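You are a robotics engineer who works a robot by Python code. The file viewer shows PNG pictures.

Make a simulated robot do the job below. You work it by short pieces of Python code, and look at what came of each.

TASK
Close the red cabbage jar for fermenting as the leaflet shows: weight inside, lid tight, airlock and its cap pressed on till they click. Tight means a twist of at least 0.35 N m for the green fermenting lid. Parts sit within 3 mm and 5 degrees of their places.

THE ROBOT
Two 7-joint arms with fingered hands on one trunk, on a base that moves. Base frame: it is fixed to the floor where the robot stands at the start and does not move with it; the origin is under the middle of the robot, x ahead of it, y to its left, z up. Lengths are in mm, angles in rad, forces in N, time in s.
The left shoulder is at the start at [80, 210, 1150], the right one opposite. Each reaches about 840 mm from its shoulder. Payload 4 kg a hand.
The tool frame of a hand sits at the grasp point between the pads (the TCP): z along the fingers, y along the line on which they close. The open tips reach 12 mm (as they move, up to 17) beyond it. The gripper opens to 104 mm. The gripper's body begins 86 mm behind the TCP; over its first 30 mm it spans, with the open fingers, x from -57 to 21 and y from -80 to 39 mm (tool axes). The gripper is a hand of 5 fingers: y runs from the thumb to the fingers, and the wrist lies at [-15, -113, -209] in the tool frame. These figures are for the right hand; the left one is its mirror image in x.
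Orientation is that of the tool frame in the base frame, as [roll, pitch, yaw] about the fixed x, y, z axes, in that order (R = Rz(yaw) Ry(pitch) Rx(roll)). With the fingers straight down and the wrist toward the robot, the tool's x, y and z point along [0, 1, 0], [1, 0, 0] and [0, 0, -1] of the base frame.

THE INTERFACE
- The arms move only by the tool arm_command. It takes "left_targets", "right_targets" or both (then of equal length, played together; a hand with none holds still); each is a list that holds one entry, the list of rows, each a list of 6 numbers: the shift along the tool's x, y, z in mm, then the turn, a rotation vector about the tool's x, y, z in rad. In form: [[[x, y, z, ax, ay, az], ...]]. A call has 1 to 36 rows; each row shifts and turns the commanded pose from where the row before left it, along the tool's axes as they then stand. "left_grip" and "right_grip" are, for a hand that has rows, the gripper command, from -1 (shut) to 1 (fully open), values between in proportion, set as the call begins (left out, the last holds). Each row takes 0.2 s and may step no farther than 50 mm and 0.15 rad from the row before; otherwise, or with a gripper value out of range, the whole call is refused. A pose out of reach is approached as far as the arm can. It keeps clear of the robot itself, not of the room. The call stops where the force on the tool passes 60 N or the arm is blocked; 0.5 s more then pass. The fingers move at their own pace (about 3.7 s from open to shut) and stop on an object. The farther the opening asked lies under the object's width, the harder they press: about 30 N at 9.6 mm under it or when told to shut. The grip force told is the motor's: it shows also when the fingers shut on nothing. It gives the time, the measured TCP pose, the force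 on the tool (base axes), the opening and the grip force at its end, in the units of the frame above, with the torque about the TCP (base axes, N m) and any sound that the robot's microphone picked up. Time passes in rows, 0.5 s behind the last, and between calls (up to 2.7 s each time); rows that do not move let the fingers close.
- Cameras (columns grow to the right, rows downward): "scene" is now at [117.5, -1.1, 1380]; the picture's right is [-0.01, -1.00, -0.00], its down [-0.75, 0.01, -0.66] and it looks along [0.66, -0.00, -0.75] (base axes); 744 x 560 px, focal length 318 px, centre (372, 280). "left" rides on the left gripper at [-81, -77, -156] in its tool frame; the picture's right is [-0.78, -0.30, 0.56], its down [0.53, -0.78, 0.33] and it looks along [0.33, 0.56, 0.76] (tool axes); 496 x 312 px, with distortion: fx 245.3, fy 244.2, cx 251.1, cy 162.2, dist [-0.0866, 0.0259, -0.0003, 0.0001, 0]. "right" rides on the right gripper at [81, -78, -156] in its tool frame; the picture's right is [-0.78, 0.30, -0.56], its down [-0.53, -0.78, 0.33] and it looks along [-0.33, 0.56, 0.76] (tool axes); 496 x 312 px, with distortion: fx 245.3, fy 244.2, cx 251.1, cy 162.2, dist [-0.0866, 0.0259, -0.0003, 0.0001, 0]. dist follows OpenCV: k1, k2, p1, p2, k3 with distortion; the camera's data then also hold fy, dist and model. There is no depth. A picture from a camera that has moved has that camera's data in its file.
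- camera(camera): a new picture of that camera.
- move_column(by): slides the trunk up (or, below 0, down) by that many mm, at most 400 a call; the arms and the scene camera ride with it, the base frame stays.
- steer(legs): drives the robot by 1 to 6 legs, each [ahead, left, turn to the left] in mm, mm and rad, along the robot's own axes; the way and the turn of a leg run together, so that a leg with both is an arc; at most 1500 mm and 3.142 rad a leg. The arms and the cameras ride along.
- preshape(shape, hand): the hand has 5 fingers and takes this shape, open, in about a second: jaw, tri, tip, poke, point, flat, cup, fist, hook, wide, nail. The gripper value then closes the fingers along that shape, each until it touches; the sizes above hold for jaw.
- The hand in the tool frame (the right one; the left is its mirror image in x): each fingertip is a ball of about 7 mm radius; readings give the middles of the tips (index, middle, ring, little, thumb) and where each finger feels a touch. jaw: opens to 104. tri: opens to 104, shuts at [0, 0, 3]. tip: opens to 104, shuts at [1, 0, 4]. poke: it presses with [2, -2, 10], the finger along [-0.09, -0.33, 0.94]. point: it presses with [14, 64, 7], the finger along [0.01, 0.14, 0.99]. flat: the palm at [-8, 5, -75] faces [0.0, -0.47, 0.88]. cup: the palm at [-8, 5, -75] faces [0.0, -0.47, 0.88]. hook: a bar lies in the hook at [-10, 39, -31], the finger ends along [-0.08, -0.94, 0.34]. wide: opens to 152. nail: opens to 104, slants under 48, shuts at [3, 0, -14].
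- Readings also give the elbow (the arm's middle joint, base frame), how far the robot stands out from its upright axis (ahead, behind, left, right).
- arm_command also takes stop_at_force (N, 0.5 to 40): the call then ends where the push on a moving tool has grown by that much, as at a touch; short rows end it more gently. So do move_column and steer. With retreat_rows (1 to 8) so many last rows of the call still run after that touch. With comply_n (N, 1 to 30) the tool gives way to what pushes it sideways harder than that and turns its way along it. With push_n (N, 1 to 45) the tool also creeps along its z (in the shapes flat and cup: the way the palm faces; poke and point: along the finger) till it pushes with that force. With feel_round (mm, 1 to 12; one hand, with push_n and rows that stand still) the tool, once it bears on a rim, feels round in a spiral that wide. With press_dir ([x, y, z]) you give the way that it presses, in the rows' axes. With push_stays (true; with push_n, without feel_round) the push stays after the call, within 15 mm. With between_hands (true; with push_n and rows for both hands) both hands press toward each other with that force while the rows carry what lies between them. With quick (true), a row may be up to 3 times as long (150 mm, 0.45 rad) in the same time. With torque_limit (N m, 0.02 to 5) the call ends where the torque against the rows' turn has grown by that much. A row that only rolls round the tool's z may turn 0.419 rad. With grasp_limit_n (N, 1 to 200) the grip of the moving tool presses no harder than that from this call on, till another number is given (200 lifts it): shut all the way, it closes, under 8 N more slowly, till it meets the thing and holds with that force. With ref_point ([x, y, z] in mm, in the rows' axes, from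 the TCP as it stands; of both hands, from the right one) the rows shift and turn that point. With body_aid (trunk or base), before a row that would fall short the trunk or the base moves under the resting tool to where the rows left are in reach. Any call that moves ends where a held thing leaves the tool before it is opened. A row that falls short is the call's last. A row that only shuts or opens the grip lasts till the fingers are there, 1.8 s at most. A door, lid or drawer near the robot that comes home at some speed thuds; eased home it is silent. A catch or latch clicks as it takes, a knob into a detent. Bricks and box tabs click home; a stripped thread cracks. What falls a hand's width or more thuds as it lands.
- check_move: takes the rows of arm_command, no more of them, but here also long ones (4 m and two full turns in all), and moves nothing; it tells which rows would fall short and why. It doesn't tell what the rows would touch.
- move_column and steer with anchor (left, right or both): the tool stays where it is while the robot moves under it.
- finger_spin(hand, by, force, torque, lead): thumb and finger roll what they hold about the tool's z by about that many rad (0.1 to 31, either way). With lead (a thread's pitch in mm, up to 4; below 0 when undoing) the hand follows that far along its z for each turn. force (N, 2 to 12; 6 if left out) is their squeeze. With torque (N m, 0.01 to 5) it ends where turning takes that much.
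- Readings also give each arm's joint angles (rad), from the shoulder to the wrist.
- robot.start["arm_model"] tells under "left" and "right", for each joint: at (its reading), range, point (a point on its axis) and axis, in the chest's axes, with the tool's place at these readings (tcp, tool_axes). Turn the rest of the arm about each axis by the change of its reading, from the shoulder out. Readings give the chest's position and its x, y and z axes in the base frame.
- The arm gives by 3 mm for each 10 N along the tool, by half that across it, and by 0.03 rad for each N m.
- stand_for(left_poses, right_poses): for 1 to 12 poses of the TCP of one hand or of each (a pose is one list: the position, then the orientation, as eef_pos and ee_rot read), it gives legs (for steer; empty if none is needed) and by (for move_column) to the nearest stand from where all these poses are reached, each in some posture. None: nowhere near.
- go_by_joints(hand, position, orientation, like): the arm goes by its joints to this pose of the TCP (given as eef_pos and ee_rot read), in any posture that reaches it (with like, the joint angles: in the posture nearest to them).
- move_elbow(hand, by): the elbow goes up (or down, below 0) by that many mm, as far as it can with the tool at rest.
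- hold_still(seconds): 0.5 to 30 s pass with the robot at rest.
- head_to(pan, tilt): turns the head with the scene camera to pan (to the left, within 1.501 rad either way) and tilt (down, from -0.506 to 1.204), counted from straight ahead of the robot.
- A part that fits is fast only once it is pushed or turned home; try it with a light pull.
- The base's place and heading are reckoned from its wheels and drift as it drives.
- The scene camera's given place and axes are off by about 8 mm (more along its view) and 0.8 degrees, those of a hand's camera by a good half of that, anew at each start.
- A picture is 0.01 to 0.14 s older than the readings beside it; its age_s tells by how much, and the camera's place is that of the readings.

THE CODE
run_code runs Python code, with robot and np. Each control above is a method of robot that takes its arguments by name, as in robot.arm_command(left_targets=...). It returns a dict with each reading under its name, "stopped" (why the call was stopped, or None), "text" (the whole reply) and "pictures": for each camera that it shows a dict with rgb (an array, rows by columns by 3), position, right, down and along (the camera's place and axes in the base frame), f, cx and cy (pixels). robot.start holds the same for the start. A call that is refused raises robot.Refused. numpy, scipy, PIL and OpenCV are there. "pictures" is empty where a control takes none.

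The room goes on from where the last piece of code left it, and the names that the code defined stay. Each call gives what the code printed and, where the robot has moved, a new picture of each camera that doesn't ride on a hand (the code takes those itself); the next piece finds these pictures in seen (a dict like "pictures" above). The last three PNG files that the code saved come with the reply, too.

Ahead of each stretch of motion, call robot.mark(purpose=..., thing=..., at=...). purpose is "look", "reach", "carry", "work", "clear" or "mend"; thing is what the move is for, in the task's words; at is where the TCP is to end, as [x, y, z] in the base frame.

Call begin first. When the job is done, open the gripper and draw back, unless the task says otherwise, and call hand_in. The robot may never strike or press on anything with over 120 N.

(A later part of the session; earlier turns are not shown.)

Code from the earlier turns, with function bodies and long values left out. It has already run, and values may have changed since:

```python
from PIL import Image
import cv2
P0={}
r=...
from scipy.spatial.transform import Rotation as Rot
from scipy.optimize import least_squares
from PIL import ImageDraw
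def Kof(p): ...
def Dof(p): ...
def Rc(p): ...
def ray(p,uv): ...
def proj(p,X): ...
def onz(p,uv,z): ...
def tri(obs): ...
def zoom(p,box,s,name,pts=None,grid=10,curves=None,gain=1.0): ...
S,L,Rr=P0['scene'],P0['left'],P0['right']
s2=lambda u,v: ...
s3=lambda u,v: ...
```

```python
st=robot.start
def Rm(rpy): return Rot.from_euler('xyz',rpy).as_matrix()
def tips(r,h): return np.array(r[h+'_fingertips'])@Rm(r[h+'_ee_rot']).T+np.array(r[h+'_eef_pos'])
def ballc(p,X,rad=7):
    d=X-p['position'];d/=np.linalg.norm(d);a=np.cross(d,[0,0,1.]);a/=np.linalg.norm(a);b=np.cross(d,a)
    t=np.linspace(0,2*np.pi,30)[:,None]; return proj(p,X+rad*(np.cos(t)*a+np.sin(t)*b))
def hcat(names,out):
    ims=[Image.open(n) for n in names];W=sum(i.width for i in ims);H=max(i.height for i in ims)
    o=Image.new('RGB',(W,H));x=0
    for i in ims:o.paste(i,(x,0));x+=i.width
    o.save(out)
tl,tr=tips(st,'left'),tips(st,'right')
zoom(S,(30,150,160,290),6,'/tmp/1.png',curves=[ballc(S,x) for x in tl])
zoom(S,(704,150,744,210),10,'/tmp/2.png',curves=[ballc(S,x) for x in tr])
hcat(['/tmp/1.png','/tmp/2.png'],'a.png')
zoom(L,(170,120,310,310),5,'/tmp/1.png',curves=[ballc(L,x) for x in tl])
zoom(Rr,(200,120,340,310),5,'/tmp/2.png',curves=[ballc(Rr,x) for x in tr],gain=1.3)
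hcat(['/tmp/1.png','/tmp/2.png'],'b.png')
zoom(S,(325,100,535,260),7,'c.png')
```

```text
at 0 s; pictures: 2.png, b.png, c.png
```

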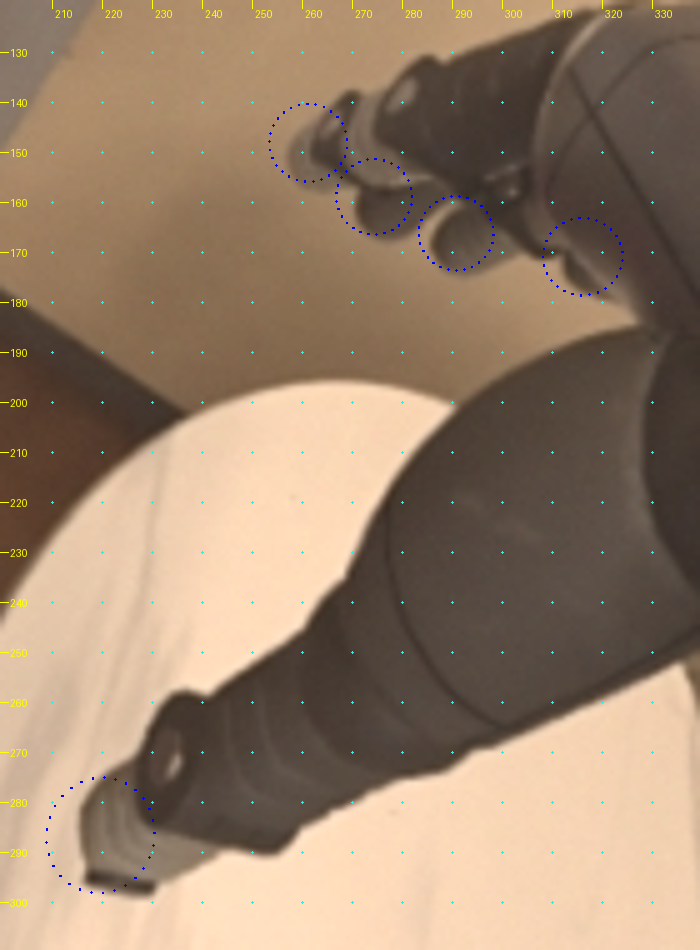

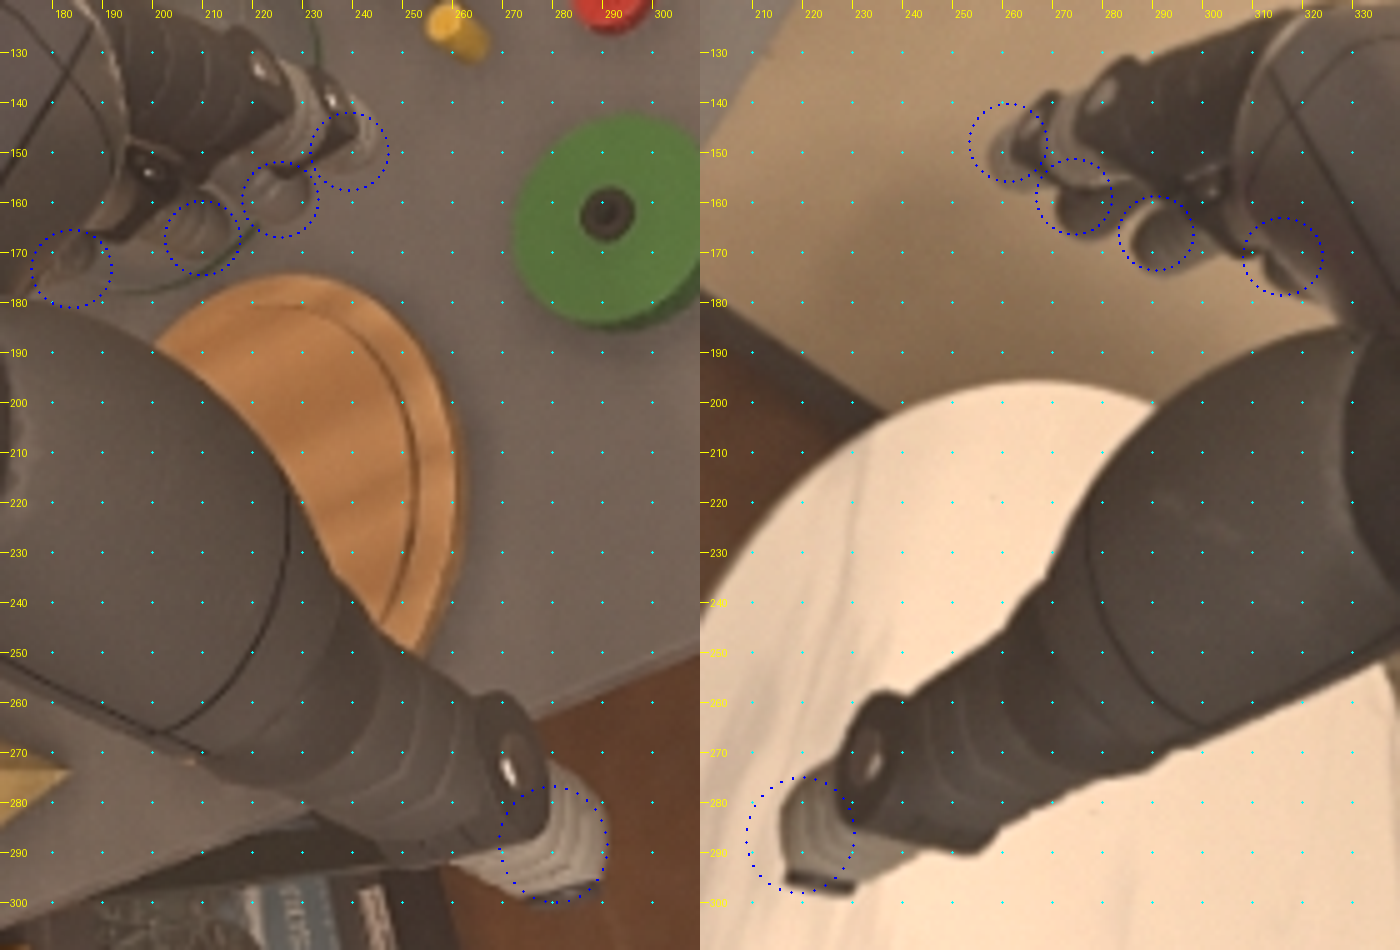

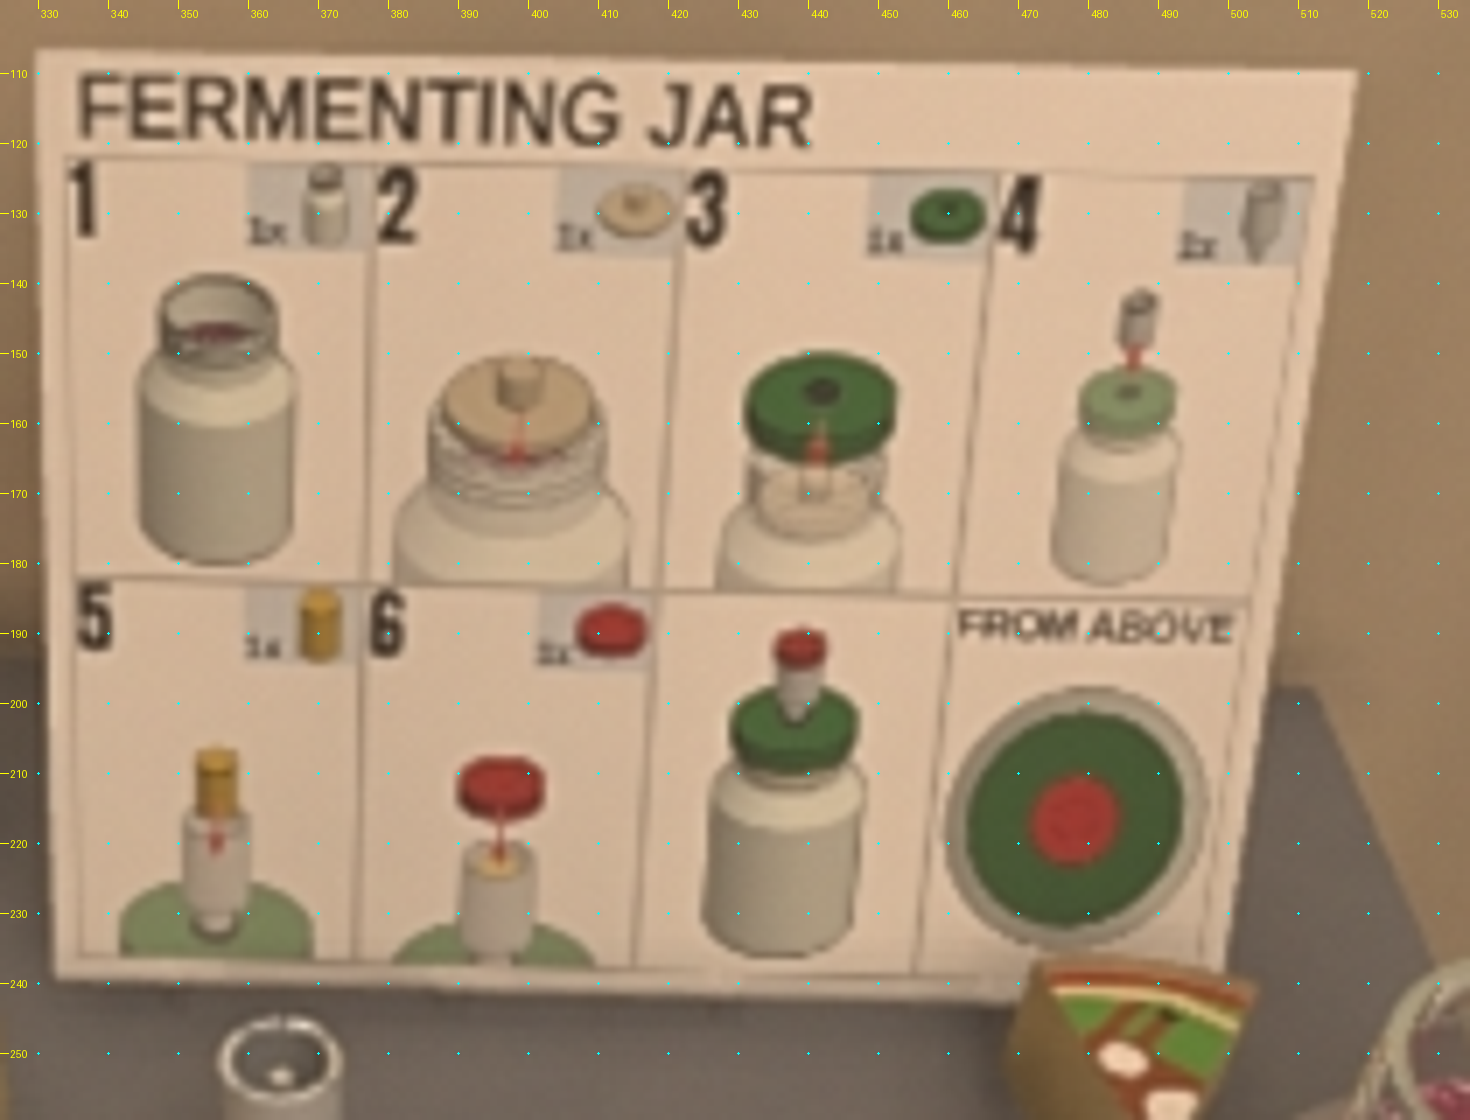

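```python
def zim(p,box,s,pts=None,grid=10,curves=None,gain=1.0):
    x0,y0,x1,y1=[int(v) for v in box]
    a=np.clip(p['rgb'].astype(float)*gain,0,255).astype(np.uint8)
    im=Image.fromarray(a).crop((x0,y0,x1,y1)).resize(((x1-x0)*s,(y1-y0)*s),Image.BICUBIC)
    d=ImageDraw.Draw(im)
    f=lambda u,v:((u-x0+.5)*s,(v-y0+.5)*s)
    if grid:
        for u in range((x0//grid+1)*grid,x1,grid):
            X=f(u,0)[0]; d.line([X,0,X,8],fill='yellow'); d.text((X+2,8),str(u),fill='yellow')
            for v in range((y0//grid+1)*grid,y1,grid):
                Y=f(0,v)[1]; d.point([(X,Y),(X+1,Y),(X,Y+1),(X-1,Y),(X,Y-1)],fill='cyan')
        for v in range((y0//grid+1)*grid,y1,grid):
            Y=f(0,v)[1]; d.line([0,Y,8,Y],fill='yellow'); d.text((10,Y-5),str(v),fill='yellow')
    if pts is not None:
        for u,v in pts:
            X,Y=f(u,v); d.ellipse([X-3,Y-3,X+3,Y+3],outline='red')
    if curves is not None:
        for c in curves:
            for u,v in c:
                X,Y=f(u,v); d.ellipse([X-1,Y-1,X+1,Y+1],fill='blue')
    return im
def cat(ims,out):
    W=sum(i.width for i in ims);H=max(i.height for i in ims)
    o=Image.new('RGB',(W,H));x=0
    for i in ims:o.paste(i,(x,0));x+=i.width
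    o.save(out)
def Z(x0,y0,s): return lambda X,Y:(x0+X/s-.5,y0+Y/s-.5)
PICS={'S0':('scene',S),'L0':('left',L),'R0':('right',Rr)}
a=Z(200,180,9);b=Z(225,45,8);c=Z(0,0,5);d=Z(325,100,7);e=Z(320,235,10);f_=Z(370,40,9);g=Z(470,225,7)
OBS={
'c1a':{'S0':a(259,211),'L0':b(74,497)},
'c1b*':{'S0':a(544,437),'L0':b(360,517)},
'c2a*':{'S0':a(769,414),'L0':b(505,382)},
'c2b*':{'S0':a(1107,371),'L0':b(721,169)},
'c2c':{'S0':a(1088,226),'L0':b(662,67)},
'c3a':{'S0':a(865,579),'L0':b(765,437)},
'c3b*':{'S0':a(982,995),'L0':b(1089,681)},
'c3c':{'S0':a(1030,668),'L0':b(972,418)},
'float':{'S0':a(334,464),'L0':b(270,634)},
'cap':{'S0':a(621,594),'L0':b(535,582)},
'grom':{'S0':a(305,889),'L0':b(531,941)},
'lBL*':{'S0':a(1196,540),'L0':b(922,240)},
'knob':{'S0':e(273,758),'L0':f_(507,782)},
'pipe':{'S0':e(451,187),'L0':f_(292,202),'R0':c(82,44)},
'b1':{'S0':e(311,460),'L0':f_(266,518)},
'b2':{'S0':e(588,470),'L0':f_(525,364),'R0':c(122,253)},
'b3':{'S0':e(590,271),'R0':c(248,182)},
'b4':{'S0':e(330,267),'L0':f_(116,357)},
'b2b*':{'S0':e(585,528),'R0':c(129,285),'L0':f_(521,412)},
'b1b*':{'S0':e(317,519),'L0':f_(270,562)},
'fa':{'S0':d(1075,821),'R0':c(916,345)},
'lTR':{'S0':d(1358,70),'R0':c(1334,7)},
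'l6':{'S0':d(501,788),'R0':c(555,40),'L0':s3(1169,15)},
'l7':{'S0':d(801,648),'R0':c(801,101)},
'l4':{'S0':d(1129,392),'R0':c(1091,96)},
'lx':{'S0':d(953,595),'R0':c(915,143)},
'egg':{'S0':d(1122,1058),'R0':c(776,488)},
'tFR*':{'S0':g(835,1041),'R0':c(712,1213)},
'tBR*':{'S0':d(1313,688),'R0':c(1212,420)},
}
COR={k:np.zeros(6) for k in ['scene','left','right']}
def corr(cam,p,c=None):
    c=COR[cam] if c is None else c
    R0=Rc(p);R=R0@Rot.from_rotvec(c[3:]).as_matrix()
    q=dict(p);q['position']=np.array(p['position'])+R0@c[:3];q['right'],q['down'],q['along']=R.T;return q
KNOWN=[]  # (pic, X, uv, sigma)
def BA(verbose=True,extra=None):
    names=list(OBS);cams=['scene','left','right']
    X0=[tri([(PICS[k][1],uv) for k,uv in OBS[n].items()])[0] for n in names]
    sig={'scene':[5,5,8]+[.009]*3,'left':[3,3,4.5]+[.005]*3,'right':[3,3,4.5]+[.005]*3}
    def res(x,detail=False):
        C={c:x[6*i:6*i+6] for i,c in enumerate(cams)};zt=x[18];X=x[19:].reshape(-1,3)
        Q={k:corr(c,p,C[c]) for k,(c,p) in PICS.items()}
        r=[C[c]/sig[c] for c in cams]
        for n,Xi in zip(names,X):
            e=[(proj(Q[k],Xi)[0]-uv) for k,uv in OBS[n].items()]
            r+= [v/.4 for v in e]
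            if n.endswith('*'): r.append([(Xi[2]-zt)/1.])
            if detail: print(n,Xi.round(1),np.round(np.concatenate(e),1))
        for k,Xk,uv,s in KNOWN:
            r.append((proj(Q[k],Xk)[0]-uv)/s)
            if detail: print('known',k,r[-1]*s)
        if extra: r.append(extra(dict(zip(names,X)),zt))
        return np.concatenate(r)
    s=least_squares(res,np.r_[np.zeros(18),815,np.ravel(X0)],x_scale=np.r_[[1,1,1,.002,.002,.002]*3,np.ones(1+3*len(names))],loss='soft_l1',f_scale=2)
    for i,c in enumerate(cams):COR[c]=s.x[6*i:6*i+6]
    if verbose: res(s.x,True)
    print({k:(v[:3].round(1),np.degrees(v[3:]).round(2)) for k,v in COR.items()},'table',s.x[18])
    return dict(zip(names,s.x[19:].reshape(-1,3))),s.x[18]
XX,zt=BA()
Sc,Lc,Rrc=[corr(*PICS[k]) for k in ['S0','L0','R0']]
cat([zim(Sc,(30,150,160,290),6,curves=[ballc(Sc,x) for x in tl]),zim(Sc,(704,150,744,210),10,curves=[ballc(Sc,x) for x in tr])],'a.png')
cat([zim(Lc,(170,120,310,310),5,curves=[ballc(Lc,x) for x in tl]),zim(Rrc,(200,120,340,310),5,curves=[ballc(Rrc,x) for x in tr],gain=1.3)],'b.png')
```

```text
c1a [860.6 376.1 854.6] [ 0.1 -0.2  0.   0.2]
c1b* [810.4 293.5 807.8] [-0.4  0.   0.3 -0.3]
c2a* [820.2 226.1 808. ] [ 0.1 -0.  -0.   0.1]
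c2b* [839.9 125.5 807.9] [ 0.  -0.1  0.   0.1]
c2c [841.6 125.3 859.9] [-0.  0. -0. -0.]
c3a [688.4 168.2 860.9] [ 0.1 -0.2  0.   0.3]
c3b* [593.4 134.7 807.7] [ 0.1 -0.8  0.2  0.6]
c3c [652.3 121.8 862.3] [-0.   0.1 -0.  -0.1]
float [765.8 335.1 834.9] [-0.1  0.1 -0.  -0.2]
cap [730.8 251.1 816.7] [-0.  0. -0. -0.]
grom [610.5 303.2 828.1] [-0.1  0.1  0.  -0.2]
lBL* [760.7  92.4 808.1] [ 0.1  0.1 -0.1 -0. ]
knob [510.8  43.3 839.7] [-0.1  0.1  0.  -0.1]
pipe [628.8   6.4 884.9] [ 0.1  0.2 -0.1 -0.1 -0.  -0.1]
b1 [597.7  38.7 831.8] [-0.  0. -0. -0.]
b2 [596.9 -22.7 828.3] [-0.1  0.   0.  -0.1  0.   0. ]
b3 [658.1 -25.2 828.6] [ 0.1  0.2  0.1 -0.2]
b4 [659.2  36.3 830.1] [-0.   0.1 -0.  -0.1]
b2b* [597.3 -22.1 808.6] [-0.2 -0.2  0.2  0.2  0.   0.3]
b1b* [600.5  38.2 808.1] [ 0.2 -0.  -0.1  0.1]
fa [ 771.4 -276.   870.4] [-0.  -0.1 -0.   0.1]
lTR [ 888.5 -341.9 1078.6] [-0.  -0.2 -0.1  0.2]
l6 [785.4 -71.6 875.2] [-0.   0.3 -0.1  0.  -0.1 -0.3]
l7 [ 804.9 -175.4  919.8] [ 0.   0.2  0.1 -0.1]
l4 [ 842.4 -279.5  994.3] [-0.  -0.1 -0.1  0.1]
lx [ 811.9 -226.7  936. ] [ 0.   0.2  0.1 -0.1]
egg [ 657.9 -267.4  861.6] [ 0.1  0.2  0.  -0.2]
tFR* [ 386.2 -408.   807.8] [-0.1 -0.4 -0.1  0.4]
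tBR* [ 941.4 -434.7  807.7] [ 0.3  0.1 -0.1 -0.4]
{'scene': (array([ 1.9, -2.1, 21.4]), array([0.09, 0.2 , 0.21])), 'left': (array([-0.1,  1.7,  1. ]), array([-0.06,  0.11, -0.05])), 'right': (array([ 1. ,  0.2, -3.9]), array([0.15, 0.03, 0.04]))} table 807.9532047109783
at 0 s; pictures: a.png, b.png
```

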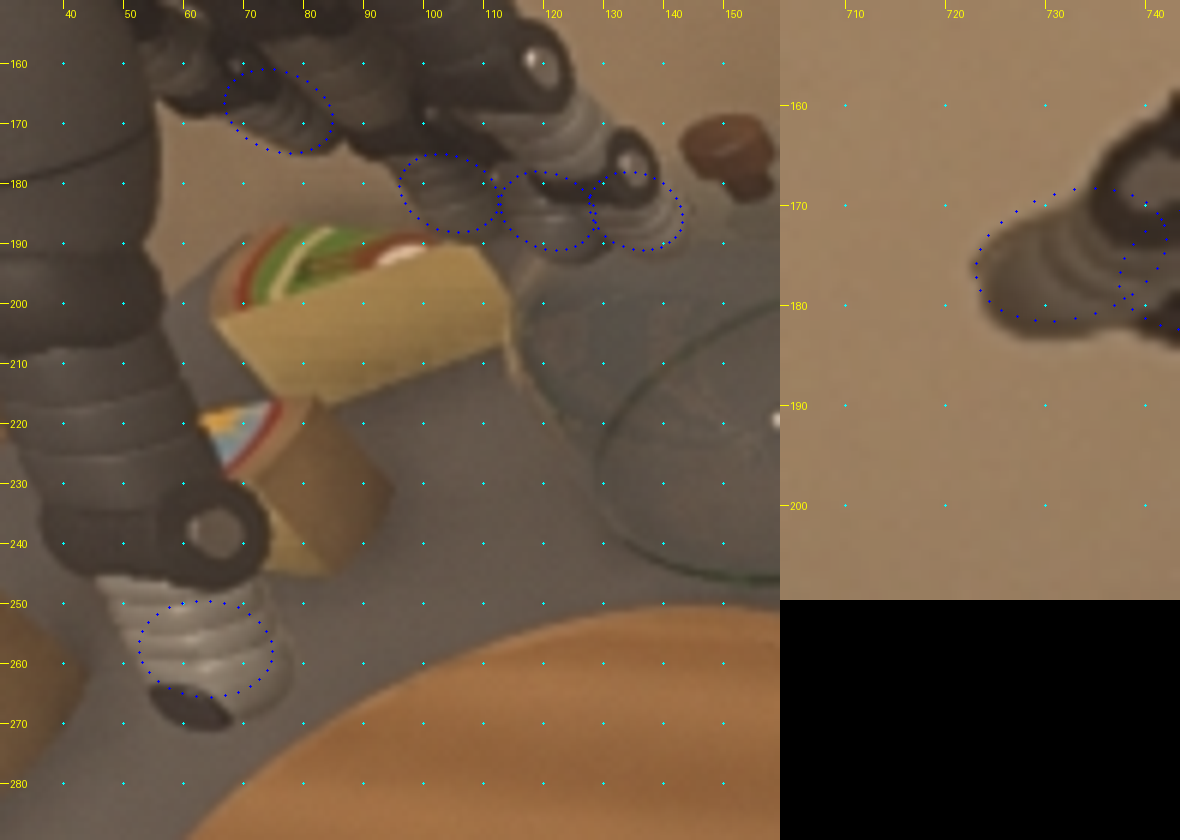

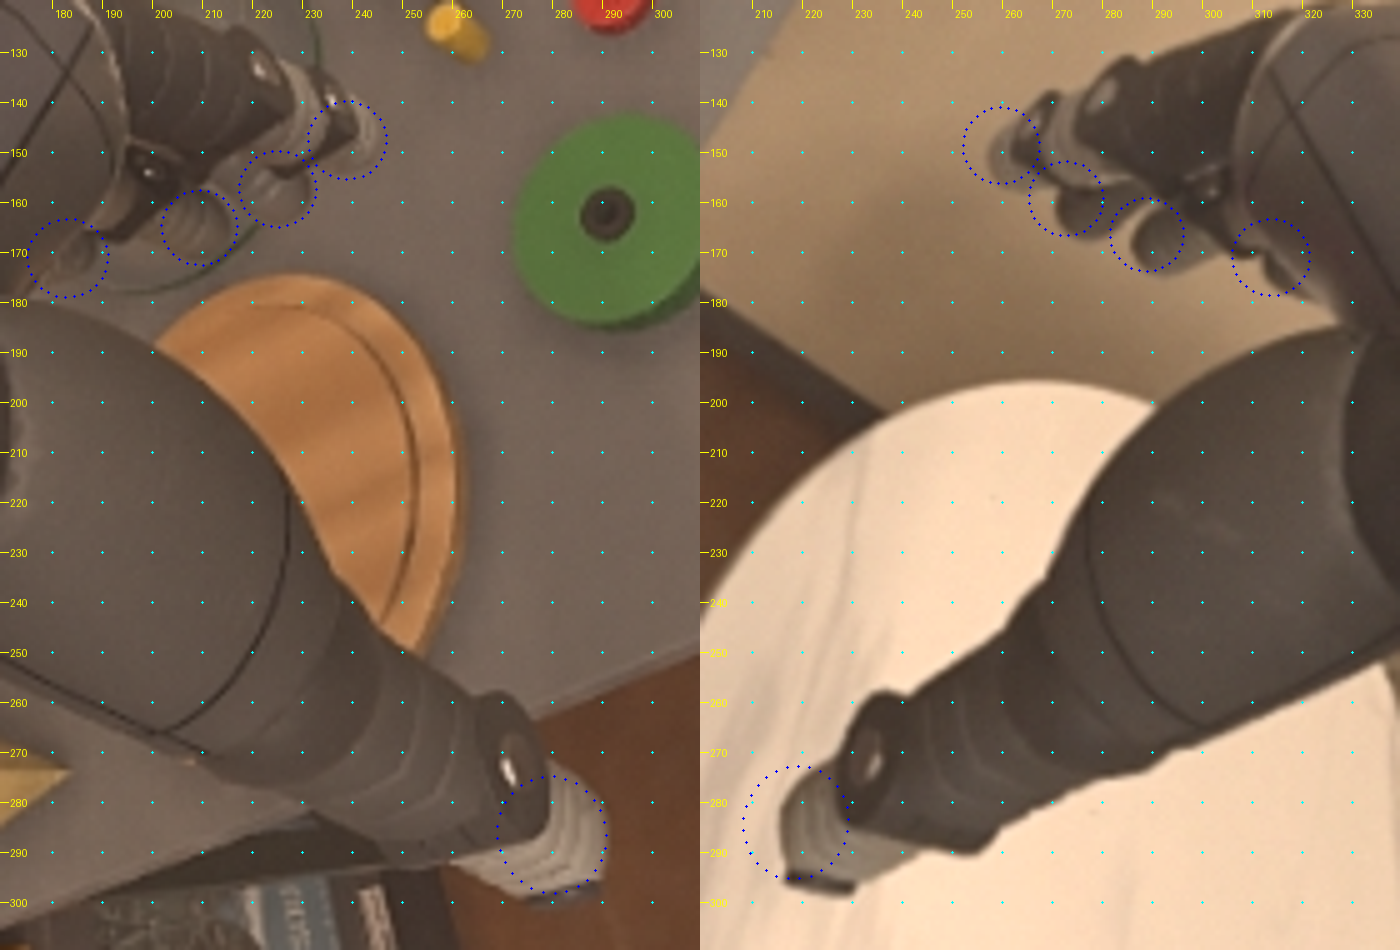

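```python
KNOWN[:]=[('S0',tl[4],(65,259),1.5),('S0',tl[0],(136,185),1.2),('S0',tl[1],(122,187),1.2),('S0',tl[2],(105,183),1.5),('S0',tr[0],(732,177),1.2),
('L0',tl[0],(238.5,147.5),1.2),('L0',tl[1],(224.5,157.5),1.2),('L0',tl[2],(209,164.5),1.2),('L0',tl[4],(279,286),2),
('R0',tr[0],(263.5,151),1.2),('R0',tr[1],(277,160.5),1.2),('R0',tr[2],(292.5,168),1.2),('R0',tr[4],(227,285.5),2)]
XX,zt=BA()
Sc,Lc,Rrc=[corr(*PICS[k]) for k in ['S0','L0','R0']]
def circ(c,r,n=60):
    t=np.linspace(0,2*np.pi,n,endpoint=False);return np.c_[c[0]+r*np.cos(t),c[1]+r*np.sin(t),np.full(n,c[2])]
def fitcirc(obs,x0,zfix=None):
    def res(x):
        z=x[2] if zfix is None else zfix
        r=[]
        for p,uvs in obs:
            for uv in uvs:
                X=onz(p,uv,z); r.append(np.hypot(X[0]-x[0],X[1]-x[1])-x[3])
        if zfix is not None:r.append(x[2]-zfix)
        return r
    s=least_squares(res,x0);return s.x,np.abs(s.fun).max()
js=[g(*v) for v in [(520,77),(640,92),(740,150),(790,210),(804,268),(780,325),(700,363),(600,364),(500,329),(410,256),(372,185),(390,125),(440,90)]]
jr=[c(*v) for v in [(690,492),(790,518),(855,580),(884,660),(860,735),(800,774),(730,782),(640,755),(575,693),(549,620),(570,550),(620,508)]]
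print('jar rim',fitcirc([(Sc,js),(Rrc,jr)],[490,-300,1000,45]))
ws=[e(*v) for v in [(285,657),(400,688),(470,810),(420,918),(275,970),(140,925),(87,820),(150,702)]]
wl=[f_(*v) for v in [(530,655),(670,693),(734,815),(670,938),(510,993),(360,947),(296,830),(370,703)]]
print('weight',fitcirc([(Sc,ws),(Lc,wl)],[510,40,825,40]))
ks=[e(*v) for v in [(273,718),(323,758),(273,799),(223,758)]];kl=[f_(*v) for v in [(510,738),(568,782),(505,827),(447,785)]]
print('knob',fitcirc([(Sc,ks),(Lc,kl)],[510,40,825,10]))
ls=[a(*v) for v in [(370,745),(480,779),(524,865),(470,975),(350,1045),(240,1062),(130,1030),(88,945),(130,850),(240,772)]]
ll=[b(*v) for v in [(565,779),(660,817),(704,930),(660,1047),(520,1116),(420,1075),(380,975),(430,845)]]
print('lid',fitcirc([(Sc,ls),(Lc,ll)],[610,300,825,50]))
as_=[e(*v) for v in [(452,102),(520,122),(540,165),(510,210),(450,226),(385,207),(362,165),(390,118)]]
al=[f_(*v) for v in [(315,106),(370,120),(391,162),(360,220),(270,253),(210,234),(196,198),(230,135)]]
print('airlock',fitcirc([(Sc,as_),(Lc,al)],[628,6,900,18]))
jb=[g(*v) for v in [(92,625),(120,712),(200,795),(300,845),(380,857),(470,838),(530,780)]]
jb2=[c(*v) for v in [(455,860),(480,920),(540,968),(620,990),(700,975)]]
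print('jar base',fitcirc([(Sc,jb),(Rrc,jb2)],[490,-300,810,60]))
```

```text
c1a [849.8 370.8 863.6] [ 0.1 -0.1  0.   0.2]
c1b* [802.4 290.2 815.7] [-0.3  0.   0.2 -0.3]
c2a* [812.1 223.7 816. ] [ 0.1  0.  -0.1  0.1]
c2b* [831.7 124.5 815.9] [ 0.  -0.1  0.   0.1]
c2c [833.3 124.3 867.2] [-0.   0.1 -0.  -0.1]
c3a [682.4 166.7 868. ] [ 0.1 -0.2  0.   0.3]
c3b* [588.6 133.6 815.7] [ 0.1 -0.8  0.2  0.6]
c3c [646.9 120.9 869.2] [-0.1  0.1 -0.  -0.1]
float [757.3 330.8 843.6] [-0.1  0.1 -0.  -0.2]
cap [723.5 248.3 825. ] [-0.  0. -0. -0.]
grom [605.1 299.8 836.1] [-0.1  0.1  0.  -0.2]
lBL* [753.6  91.8 816. ] [ 0.1  0.1 -0.1 -0. ]
knob [507.3  43.3 846.5] [-0.1  0.1  0.  -0.1]
pipe [623.8   7.  891.5] [ 0.1  0.2 -0.1 -0.1  0.  -0.1]
b1 [593.2  38.7 838.9] [-0.  0. -0. -0.]
b2 [592.3 -21.9 835.7] [-0.1  0.   0.  -0.1  0.   0.1]
b3 [652.6 -24.3 836. ] [ 0.1  0.2  0.1 -0.2]
b4 [653.8  36.4 837.4] [-0.   0.1 -0.  -0.1]
b2b* [592.6 -21.4 816.4] [-0.2 -0.3  0.1  0.2  0.1  0.3]
b1b* [595.6  38.3 816. ] [ 0.1 -0.  -0.1  0.1]
fa [ 764.  -272.   877.8] [-0.  -0.1 -0.   0.1]
lTR [ 879.7 -337.  1083.2] [-0.  -0.1 -0.1  0.1]
l6 [778.3 -70.2 882.2] [-0.   0.3 -0.1  0.  -0.1 -0.3]
l7 [ 797.3 -172.7  926.4] [ 0.   0.2  0.1 -0.2]
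l4 [ 834.2 -275.4 1000. ] [-0.  -0.1 -0.   0.1]
lx [ 804.1 -223.3  942.3] [ 0.   0.2  0.1 -0.2]
egg [ 652.  -263.5  869.1] [ 0.1  0.2  0.  -0.2]
tFR* [ 383.9 -402.3  815.8] [-0.2 -0.4 -0.   0.6]
tBR* [ 932.1 -428.6  815.7] [ 0.3  0.1 -0.1 -0.4]
known S0 [0.027 0.275]
known S0 [0.308 1.025]
known S0 [-0.365 -1.032]
known S0 [0.203 0.045]
known S0 [ 0.697 -0.564]
known L0 [-0.118  0.199]
known L0 [ 0.077 -0.189]
known L0 [0.032 0.509]
known L0 [-0.216 -0.829]
known R0 [ 0.311 -0.417]
known R0 [-0.468  0.504]
known R0 [-0.079  0.068]
known R0 [-1.884 -1.151]
{'scene': (array([ 1.5, -3.6, 21.1]), array([0.06, 0.2 , 0.2 ])), 'left': (array([ 0.1,  1.9, -0.4]), array([-0.01,  0.22, -0.09])), 'right': (array([-3. , -1.1, -6.6]), array([0.21, 0.05, 0.07]))} table 815.9119415593804
jar rim (array([ 497.065, -297.74 , 1008.369,   46.779]), np.float64(2.994213204637056))
weight (array([507.363,  43.105, 829.118,  38.894]), np.float64(0.7679952279518432))
knob (array([507.304,  43.376, 846.589,  10.09 ]), np.float64(0.3768755864914457))
lid (array([605.129, 299.707, 833.284,  52.13 ]), np.float64(1.0507105334226026))
airlock (array([622.65 ,   7.111, 900.226,  18.591]), np.float64(0.8471176841133676))
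jar base (array([ 497.756, -298.31 ,  822.688,   62.811]), np.float64(0.7000049435008364))
at 0 s; pictures: none, as the robot has not moved
```

```python
AM=st['arm_model']
def FK(h,q):
    m=AM[h];R=np.eye(3);t=np.zeros(3);pts=[]
    for i in range(7):
        p=np.array(m['point'][i]);ax=np.array(m['axis'][i]);ax=ax/np.linalg.norm(ax)
        pts.append(R@p+t)
        Ri=Rot.from_rotvec(ax*(q[i]-m['at'][i])).as_matrix()
        t=R@(p-Ri@p)+t;R=R@Ri
    return R@np.array(m['tcp'])+t,R@np.array(m['tool_axes']).T,pts
def IK(h,X,R,chest,yaw=0,q0=None):
    Rz=Rot.from_euler('z',yaw).as_matrix();Xc=Rz.T@(np.array(X)-chest);Rt=Rz.T@R
    rg=np.array(AM[h]['range']);mid=rg.mean(1);hw=(rg[:,1]-rg[:,0])/2
    q0=np.clip(np.array(AM[h]['at'] if q0 is None else q0),rg[:,0]+.02,rg[:,1]-.02)
    def res(q):
        x,r,_=FK(h,q);return np.r_[x-Xc,200*Rot.from_matrix(r@Rt.T).as_rotvec(),1.0*((q-mid)/hw)**3]
    s=least_squares(res,q0,bounds=(rg[:,0],rg[:,1]),max_nfev=60)
    return s.x,np.linalg.norm(s.fun[:6]),np.min(np.minimum(s.x-rg[:,0],rg[:,1]-s.x))
def Rdown(psi):
    # fingers down, tool y (thumb->fingers) heading psi (deg) in base
    p=np.radians(psi);y=np.array([np.cos(p),np.sin(p),0]);z=np.array([0,0,-1.]);return np.c_[np.cross(y,z),y,z]
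def Rside(a,pitch=0):
    p=np.radians(a);t=np.radians(pitch);z=np.array([np.cos(p)*np.cos(t),np.sin(p)*np.cos(t),-np.sin(t)]);y=np.array([np.sin(p),-np.cos(p),0]);return np.c_[np.cross(y,z),y,z]
J=np.array([497,-298.])
import time
for ch in [(0,0,1150),(80,-120,1150),(120,-150,1180),(100,-120,1200)]:
    ch=np.array(ch,float);print('chest',ch)
    for nm,X,ps in [('weight',(507,43,840),[-40,0]),('lid',(605,300,825),[-20,0,30]),('air',(623,7,890),[-40,0]),('float',(757,331,840),[0,20,40]),('cap',(723,248,826),[0,20]),('jar',(*J,1005),[-130,-110,-90,-70,-40,-10,10,30,50]),('top',(*J,1130),[-60,-40,-20,0])]:
        o=[]
        for ps_ in ps:
            q,e_,m=IK('left',X,Rdown(ps_),ch);o.append(f'{ps_}:{e_:.0f}/{m:.2f}')
        print('  ',nm,o)
    o=[]
    for a_ in [30,50,70,90]:
        q,e_,m=IK('right',(*J,910),Rside(a_),ch);o.append(f'{a_}:{e_:.0f}/{m:.2f} el{(FK("right",q)[2][3]+ch).round()}')
    print('   hold',o)
```

```text
chest [   0.    0. 1150.]
   weight ['-40:0/0.87', '0:0/0.61']
   lid ['-20:0/0.79', '0:0/0.83', '30:0/0.63']
   air ['-40:0/0.90', '0:0/0.69']
   float ['0:0/0.22', '20:0/0.31', '40:0/0.14']
   cap ['0:0/0.69', '20:0/0.70']
   jar ['-130:43/0.00', '-110:17/0.00', '-90:0/0.22', '-70:0/0.55', '-40:0/0.58', '-10:0/0.48', '10:1/0.00', '30:25/0.00', '50:51/0.00']
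   top ['-60:0/0.34', '-40:0/0.40', '-20:0/0.28', '0:7/0.00']
   hold ['30:0/0.71 el[  11. -137.  866.]', '50:0/0.87 el[  50. -191.  851.]', '70:0/0.65 el[ 106. -247.  853.]', '90:0/0.47 el[ 134. -339.  885.]']
chest [  80. -120. 1150.]
   weight ['-40:0/0.57', '0:0/0.45']
   lid ['-20:0/0.66', '0:0/0.66', '30:0/0.62']
   air ['-40:0/0.87', '0:0/0.66']
   float ['0:0/0.60', '20:0/0.72', '40:0/0.72']
   cap ['0:0/0.91', '20:0/0.87']
   jar ['-130:0/0.41', '-110:0/0.59', '-90:0/0.69', '-70:0/0.69', '-40:0/0.59', '-10:0/0.38', '10:0/0.26', '30:0/0.16', '50:0/0.05']
   top ['-60:0/0.45', '-40:0/0.39', '-20:0/0.27', '0:0/0.15']
   hold ['30:0/0.36 el[  -4. -171.  953.]', '50:0/0.55 el[  35. -205.  906.]', '70:0/0.71 el[  84. -271.  865.]', '90:0/0.42 el[ 150. -324.  850.]']
chest [ 120. -150. 1180.]
   weight ['-40:0/0.33', '0:0/0.36']
   lid ['-20:0/0.58', '0:0/0.61', '30:0/0.67']
   air ['-40:0/0.83', '0:0/0.70']
   float ['0:0/0.70', '20:0/0.84', '40:0/0.86']
   cap ['0:0/0.90', '20:0/0.85']
   jar ['-130:0/0.51', '-110:0/0.66', '-90:0/0.76', '-70:0/0.76', '-40:0/0.59', '-10:0/0.37', '10:0/0.26', '30:0/0.17', '50:0/0.09']
   top ['-60:0/0.48', '-40:0/0.40', '-20:0/0.27', '0:0/0.14']
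   hold ['30:0/0.19 el[  23. -171. 1025.]', '50:0/0.43 el[  31. -227.  968.]', '70:0/0.70 el[  70. -289.  918.]', '90:0/0.46 el[ 138. -334.  887.]']
chest [ 100. -120. 1200.]
   weight ['-40:0/0.55', '0:0/0.47']
   lid ['-20:0/0.65', '0:0/0.72', '30:0/0.75']
   air ['-40:0/0.88', '0:0/0.68']
   float ['0:0/0.65', '20:0/0.77', '40:0/0.77']
   cap ['0:0/0.97', '20:0/0.91']
   jar ['-130:0/0.51', '-110:0/0.68', '-90:0/0.80', '-70:0/0.79', '-40:0/0.63', '-10:0/0.42', '10:0/0.30', '30:0/0.20', '50:0/0.11']
   top ['-60:0/0.53', '-40:0/0.45', '-20:0/0.32', '0:0/0.19']
   hold ['30:0/0.32 el[  31. -147. 1012.]', '50:0/0.56 el[  42. -207.  961.]', '70:0/0.77 el[  81. -274.  921.]', '90:0/0.40 el[ 149. -319.  901.]']
at 0 s; pictures: none, as the robot has not moved
```

```python
robot.mark(purpose='reach',thing='weight',at=[507,43,842])
r=robot.steer(legs=[[80,-120,0]]);print(r['text'])
r=robot.preshape(shape='tri',hand='left')
r=robot.preshape(shape='wide',hand='right');print(r['text'])
last=r
for c_,k in [('scene','S1'),('left','L1'),('right','R1')]:
    PICS_=robot.camera(camera=c_)['pictures'][c_]; globals()[k]=PICS_
cat([zim(L1,(0,0,496,312),3,grid=20)],'a.png');cat([zim(R1,(0,0,496,312),3,grid=20)],'b.png')
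```

```text
t: 3.0
left_eef_pos: [406.2, 241.8, 1170.2]
left_ee_rot: [-3.138, 0.002, 1.569]
left_ft_force: [1.3, -0.7, 0.4]
left_torque: [0.0, -0.01, -0.01]
left_opening: 103.7
left_finger_force: 0.1
left_shape: jaw
left_fingertips: [[-5.8, 58.5, 3.0], [10.9, 59.0, 3.1], [27.5, 59.7, -0.3], [43.5, 55.8, -19.1], [-0.1, -58.6, 1.7]]
left_joint angles: [1.087, 1.688, -0.593, 1.92, 1.525, -2.012, 0.764]
left_elbow: [222.2, 458.9, 1166.6]
right_eef_pos: [402.9, -433.2, 1178.2]
right_ee_rot: [-3.141, 0.0, 1.572]
right_ft_force: [-0.2, 0.2, 0.3]
right_torque: [-0.01, 0.04, 0.01]
right_opening: 103.6
right_finger_force: 0.1
right_shape: jaw
right_fingertips: [[6.1, 58.6, 3.2], [-10.8, 58.2, 4.2], [-28.0, 59.6, 0.5], [-42.9, 56.6, -18.3], [0.4, -59.1, 1.9]]
right_joint angles: [1.381, 1.592, -0.567, 1.651, 1.499, -1.944, 0.215]
right_elbow: [139.6, -528.8, 1138.9]
trunk travel left (down, up): [-525.0, 315.0]
robot x, y, heading: [15.5, -20.4, -0.001]
stands out: [469.0, 270.0, 555.0, 567.0]
chest position: [16.1, -21.2, 1149.8]
chest axes: [[1.0, -0.0002, -0.0019], [0.0002, 1.0, 0.0003], [0.0019, -0.0003, 1.0]]
head pan, tilt: [-0.007, 0.853]
stops so far: 1
stopped in leg 1: the robot was blocked (the scanner: something stands in the base's way); the commanded pose is now the measured one
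t: 4.8
left_eef_pos: [406.2, 241.8, 1170.2]
left_ee_rot: [-3.138, 0.002, 1.569]
left_ft_force: [-0.4, 0.4, -0.8]
left_torque: [-0.02, 0.0, 0.0]
left_opening: 102.3
left_finger_force: 0.1
left_shape: tri
left_fingertips: [[-8.5, 58.6, 2.4], [9.1, 59.1, 4.3], [25.3, -8.4, -55.1], [35.5, -9.3, -61.8], [-0.1, -60.4, 1.7]]
left_joint angles: [1.087, 1.688, -0.593, 1.92, 1.525, -2.012, 0.764]
left_elbow: [222.2, 458.9, 1166.6]
right_eef_pos: [402.9, -433.2, 1178.2]
right_ee_rot: [-3.141, 0.0, 1.572]
right_ft_force: [-0.3, 0.2, 0.1]
right_torque: [0.02, 0.01, 0.0]
right_opening: 149.6
right_finger_force: 0.1
right_shape: wide
right_fingertips: [[5.2, 82.3, -15.1], [-11.9, 81.9, -12.5], [-27.9, 81.7, -15.1], [-44.1, 72.9, -32.2], [0.1, -83.0, -14.5]]
right_joint angles: [1.381, 1.592, -0.567, 1.651, 1.499, -1.944, 0.215]
right_elbow: [139.6, -528.8, 1138.9]
trunk travel left (down, up): [-525.0, 315.0]
robot x, y, heading: [15.5, -20.4, -0.001]
stands out: [486.0, 270.0, 555.0, 567.0]
chest position: [16.1, -21.1, 1149.8]
chest axes: [[1.0, -0.0002, -0.0019], [0.0002, 1.0, 0.0003], [0.0019, -0.0003, 1.0]]
head pan, tilt: [-0.007, 0.853]
stops so far: 1
at 5 s; pictures: scene, a.png, b.png
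```

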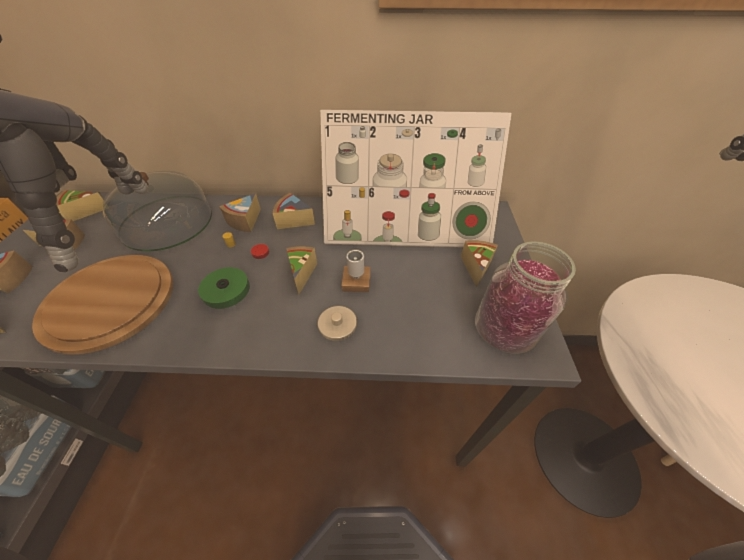

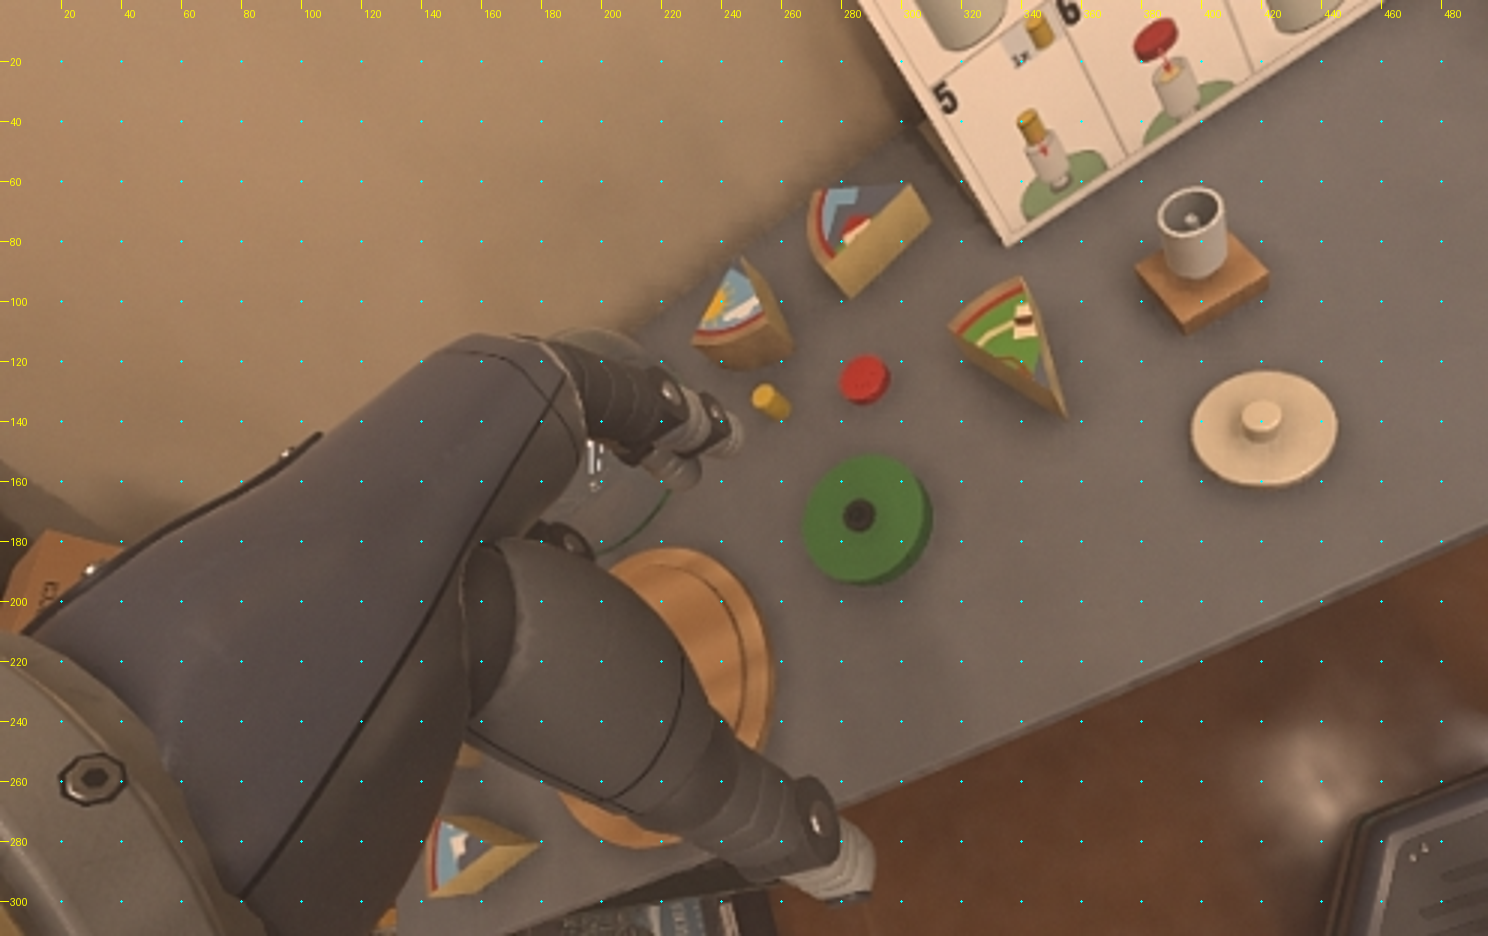

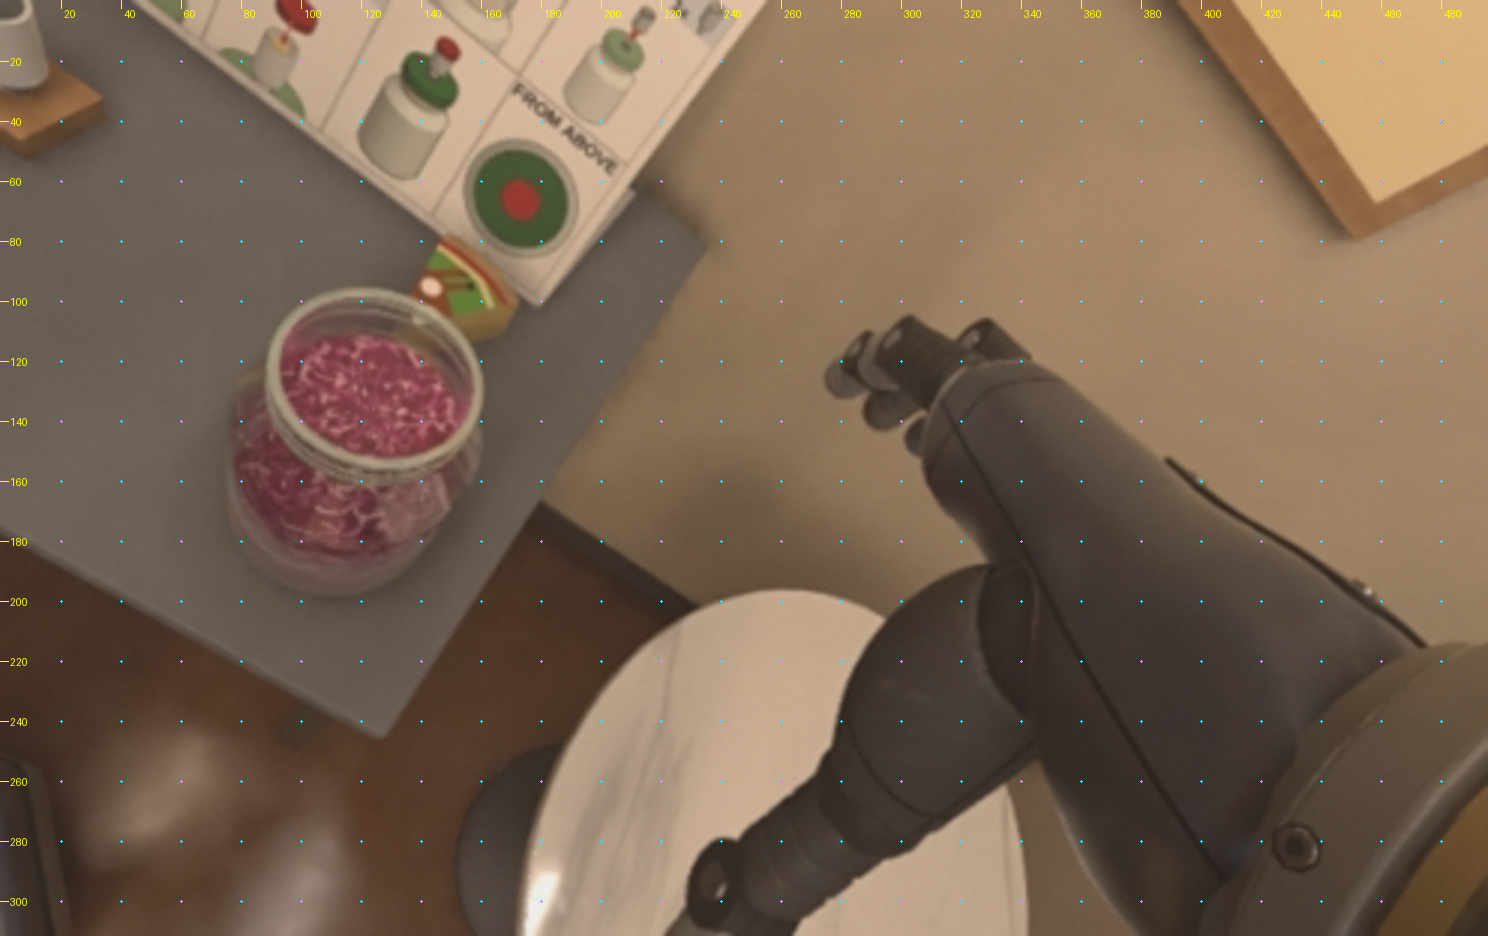

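```python
robot.mark(purpose='look',thing='floor to the right, where the right arm will swing',at=last['right_eef_pos'])
r=robot.head_to(pan=-0.9,tilt=1.1);print(r['stopped'],r['head pan, tilt'])
```

```text
None [-0.901, 1.1]
at 6 s; pictures: scene
```

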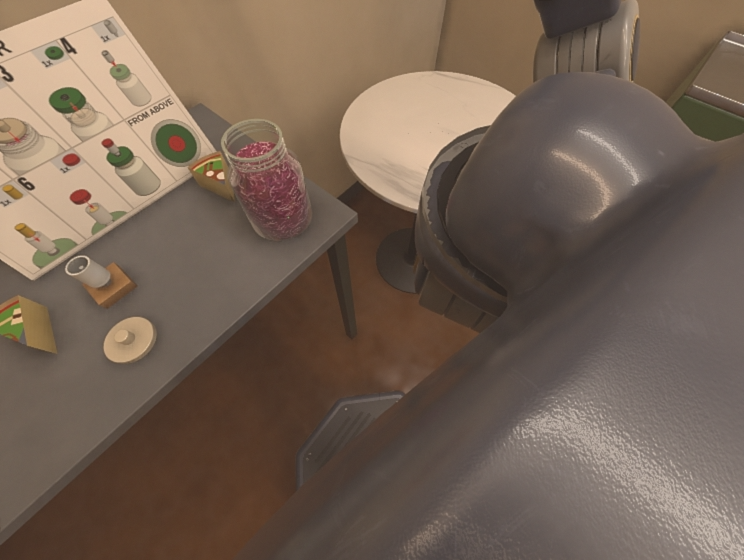

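```python
S2=seen['scene']
robot.mark(purpose='reach',thing='weight',at=[507,43,842])
last=robot.head_to(pan=-0.3,tilt=0.8)
from scipy.interpolate import PchipInterpolator, CubicSpline
from scipy.spatial.transform import Slerp
def pose(h,r=None):
    r=r or last; return np.array(r[h+'_eef_pos'],float),Rm(r[h+'_ee_rot'])
def dense(way,blend=40):
    # way: list of (X,R); polyline with rounded corners, returns dense samples
    X=np.array([w[0] for w in way],float);Rs=Rot.from_matrix([w[1] for w in way])
    seg=[max(np.linalg.norm(X[i+1]-X[i]),300*(Rs[i].inv()*Rs[i+1]).magnitude(),1e-3) for i in range(len(X)-1)]
    s=np.r_[0,np.cumsum(seg)];u=np.linspace(0,s[-1],400)
    P=np.c_[[np.interp(u,s,X[:,k]) for k in range(3)]].T
    for i in range(1,len(X)-1):
        b_=min(blend,seg[i-1]/2,seg[i]/2);m=np.abs(u-s[i])<b_;t=((u[m]-s[i]+b_)/(2*b_))[:,None]
        A=X[i]+(X[i-1]-X[i])*b_/seg[i-1];B=X[i]+(X[i+1]-X[i])*b_/seg[i]
        P[m]=(1-t)**2*A+2*t*(1-t)*X[i]+t*t*B
    return u,P,Slerp(s,Rs)
def nrows(way,step): 
    u,_,_=dense(way);return max(2,int(np.ceil(u[-1]/step*1.33)))
def mkrows(way,n,blend=40,ease=True):
    u,P,sl=dense(way,blend);tt=(np.arange(n)+.5)/n
    v=np.minimum(1,np.minimum(tt,1-tt)/.25+.08) if ease else np.ones(n);f=np.r_[0,np.cumsum(v)];f=f/f[-1]*u[-1]
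    Xs=np.c_[[np.interp(f,u,P[:,k]) for k in range(3)]].T;Rs=sl(np.clip(f,0,u[-1])).as_matrix()
    return [list(map(float,np.r_[Rs[i].T@(Xs[i+1]-Xs[i]),Rot.from_matrix(Rs[i].T@Rs[i+1]).as_rotvec()])) for i in range(n)]
def plan(left=None,right=None,step=38,blend=40,ease=True,pad=0):
    W={h:[pose(h)]+[(np.array(x,float),R) for x,R in w] for h,w in [('left',left),('right',right)] if w}
    n=max(nrows(w,step) for w in W.values());assert n+pad<=36,n
    return {h+'_targets':[mkrows(w,n,blend,ease)+[[0.]*6]*pad] for h,w in W.items()}
def show(r,hs=('left',)):
    for h in hs:
        print(h,{k[len(h)+1:]:v for k,v in r.items() if k.startswith(h+'_')})
    print({k:v for k,v in r.items() if not k.startswith(('left_','right_')) and k not in('text','pictures','chest axes','stands out','head pan, tilt')})
def cmd(**k):
    global last
    last=robot.arm_command(**k);show(last,[h for h in('left','right') if h+'_targets' in k]);return last
def snap(cam,name):
    p=robot.camera(camera=cam)['pictures'][cam];PICS[name]=(cam,p);READ[name]=last;return corr(cam,p)
READ={}
def C(name): return corr(*PICS[name])
RH=Rside(70)
pl=plan(left=[((490,70,1000),Rdown(-25)),((507,43,905),Rdown(-30))],right=[((430,-430,1010),Rside(70,20)),((*(J-115*RH[:2,2]),915),RH)])
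print(len(pl['left_targets'][0]));print(robot.check_move(**pl)['text'])
S3=snap('scene','S3')
cs=[proj(S3,circ((*J,z),r_)) for z,r_ in [(1008,46.5),(950,63),(822,63)]]
u=proj(S3,(*J,920))[0]
cat([zim(S3,(u[0]-70,u[1]-80,u[0]+70,u[1]+70),7,curves=cs)],'a.png')
```

```text
17
every row is in reach
left fingertips at the last pose, as now bent (base frame): [[553.0, 8.0, 902.0], [563.0, 23.0, 901.0], [512.0, 70.0, 960.0], [517.0, 80.0, 967.0], [455.0, 75.0, 903.0]]
right fingertips at the last pose, as now bent (base frame): [[530.0, -449.0, 922.0], [530.0, -448.0, 905.0], [530.0, -452.0, 888.0], [517.0, -470.0, 870.0], [373.0, -392.0, 916.0]]
at 8 s; pictures: scene, a.png
```

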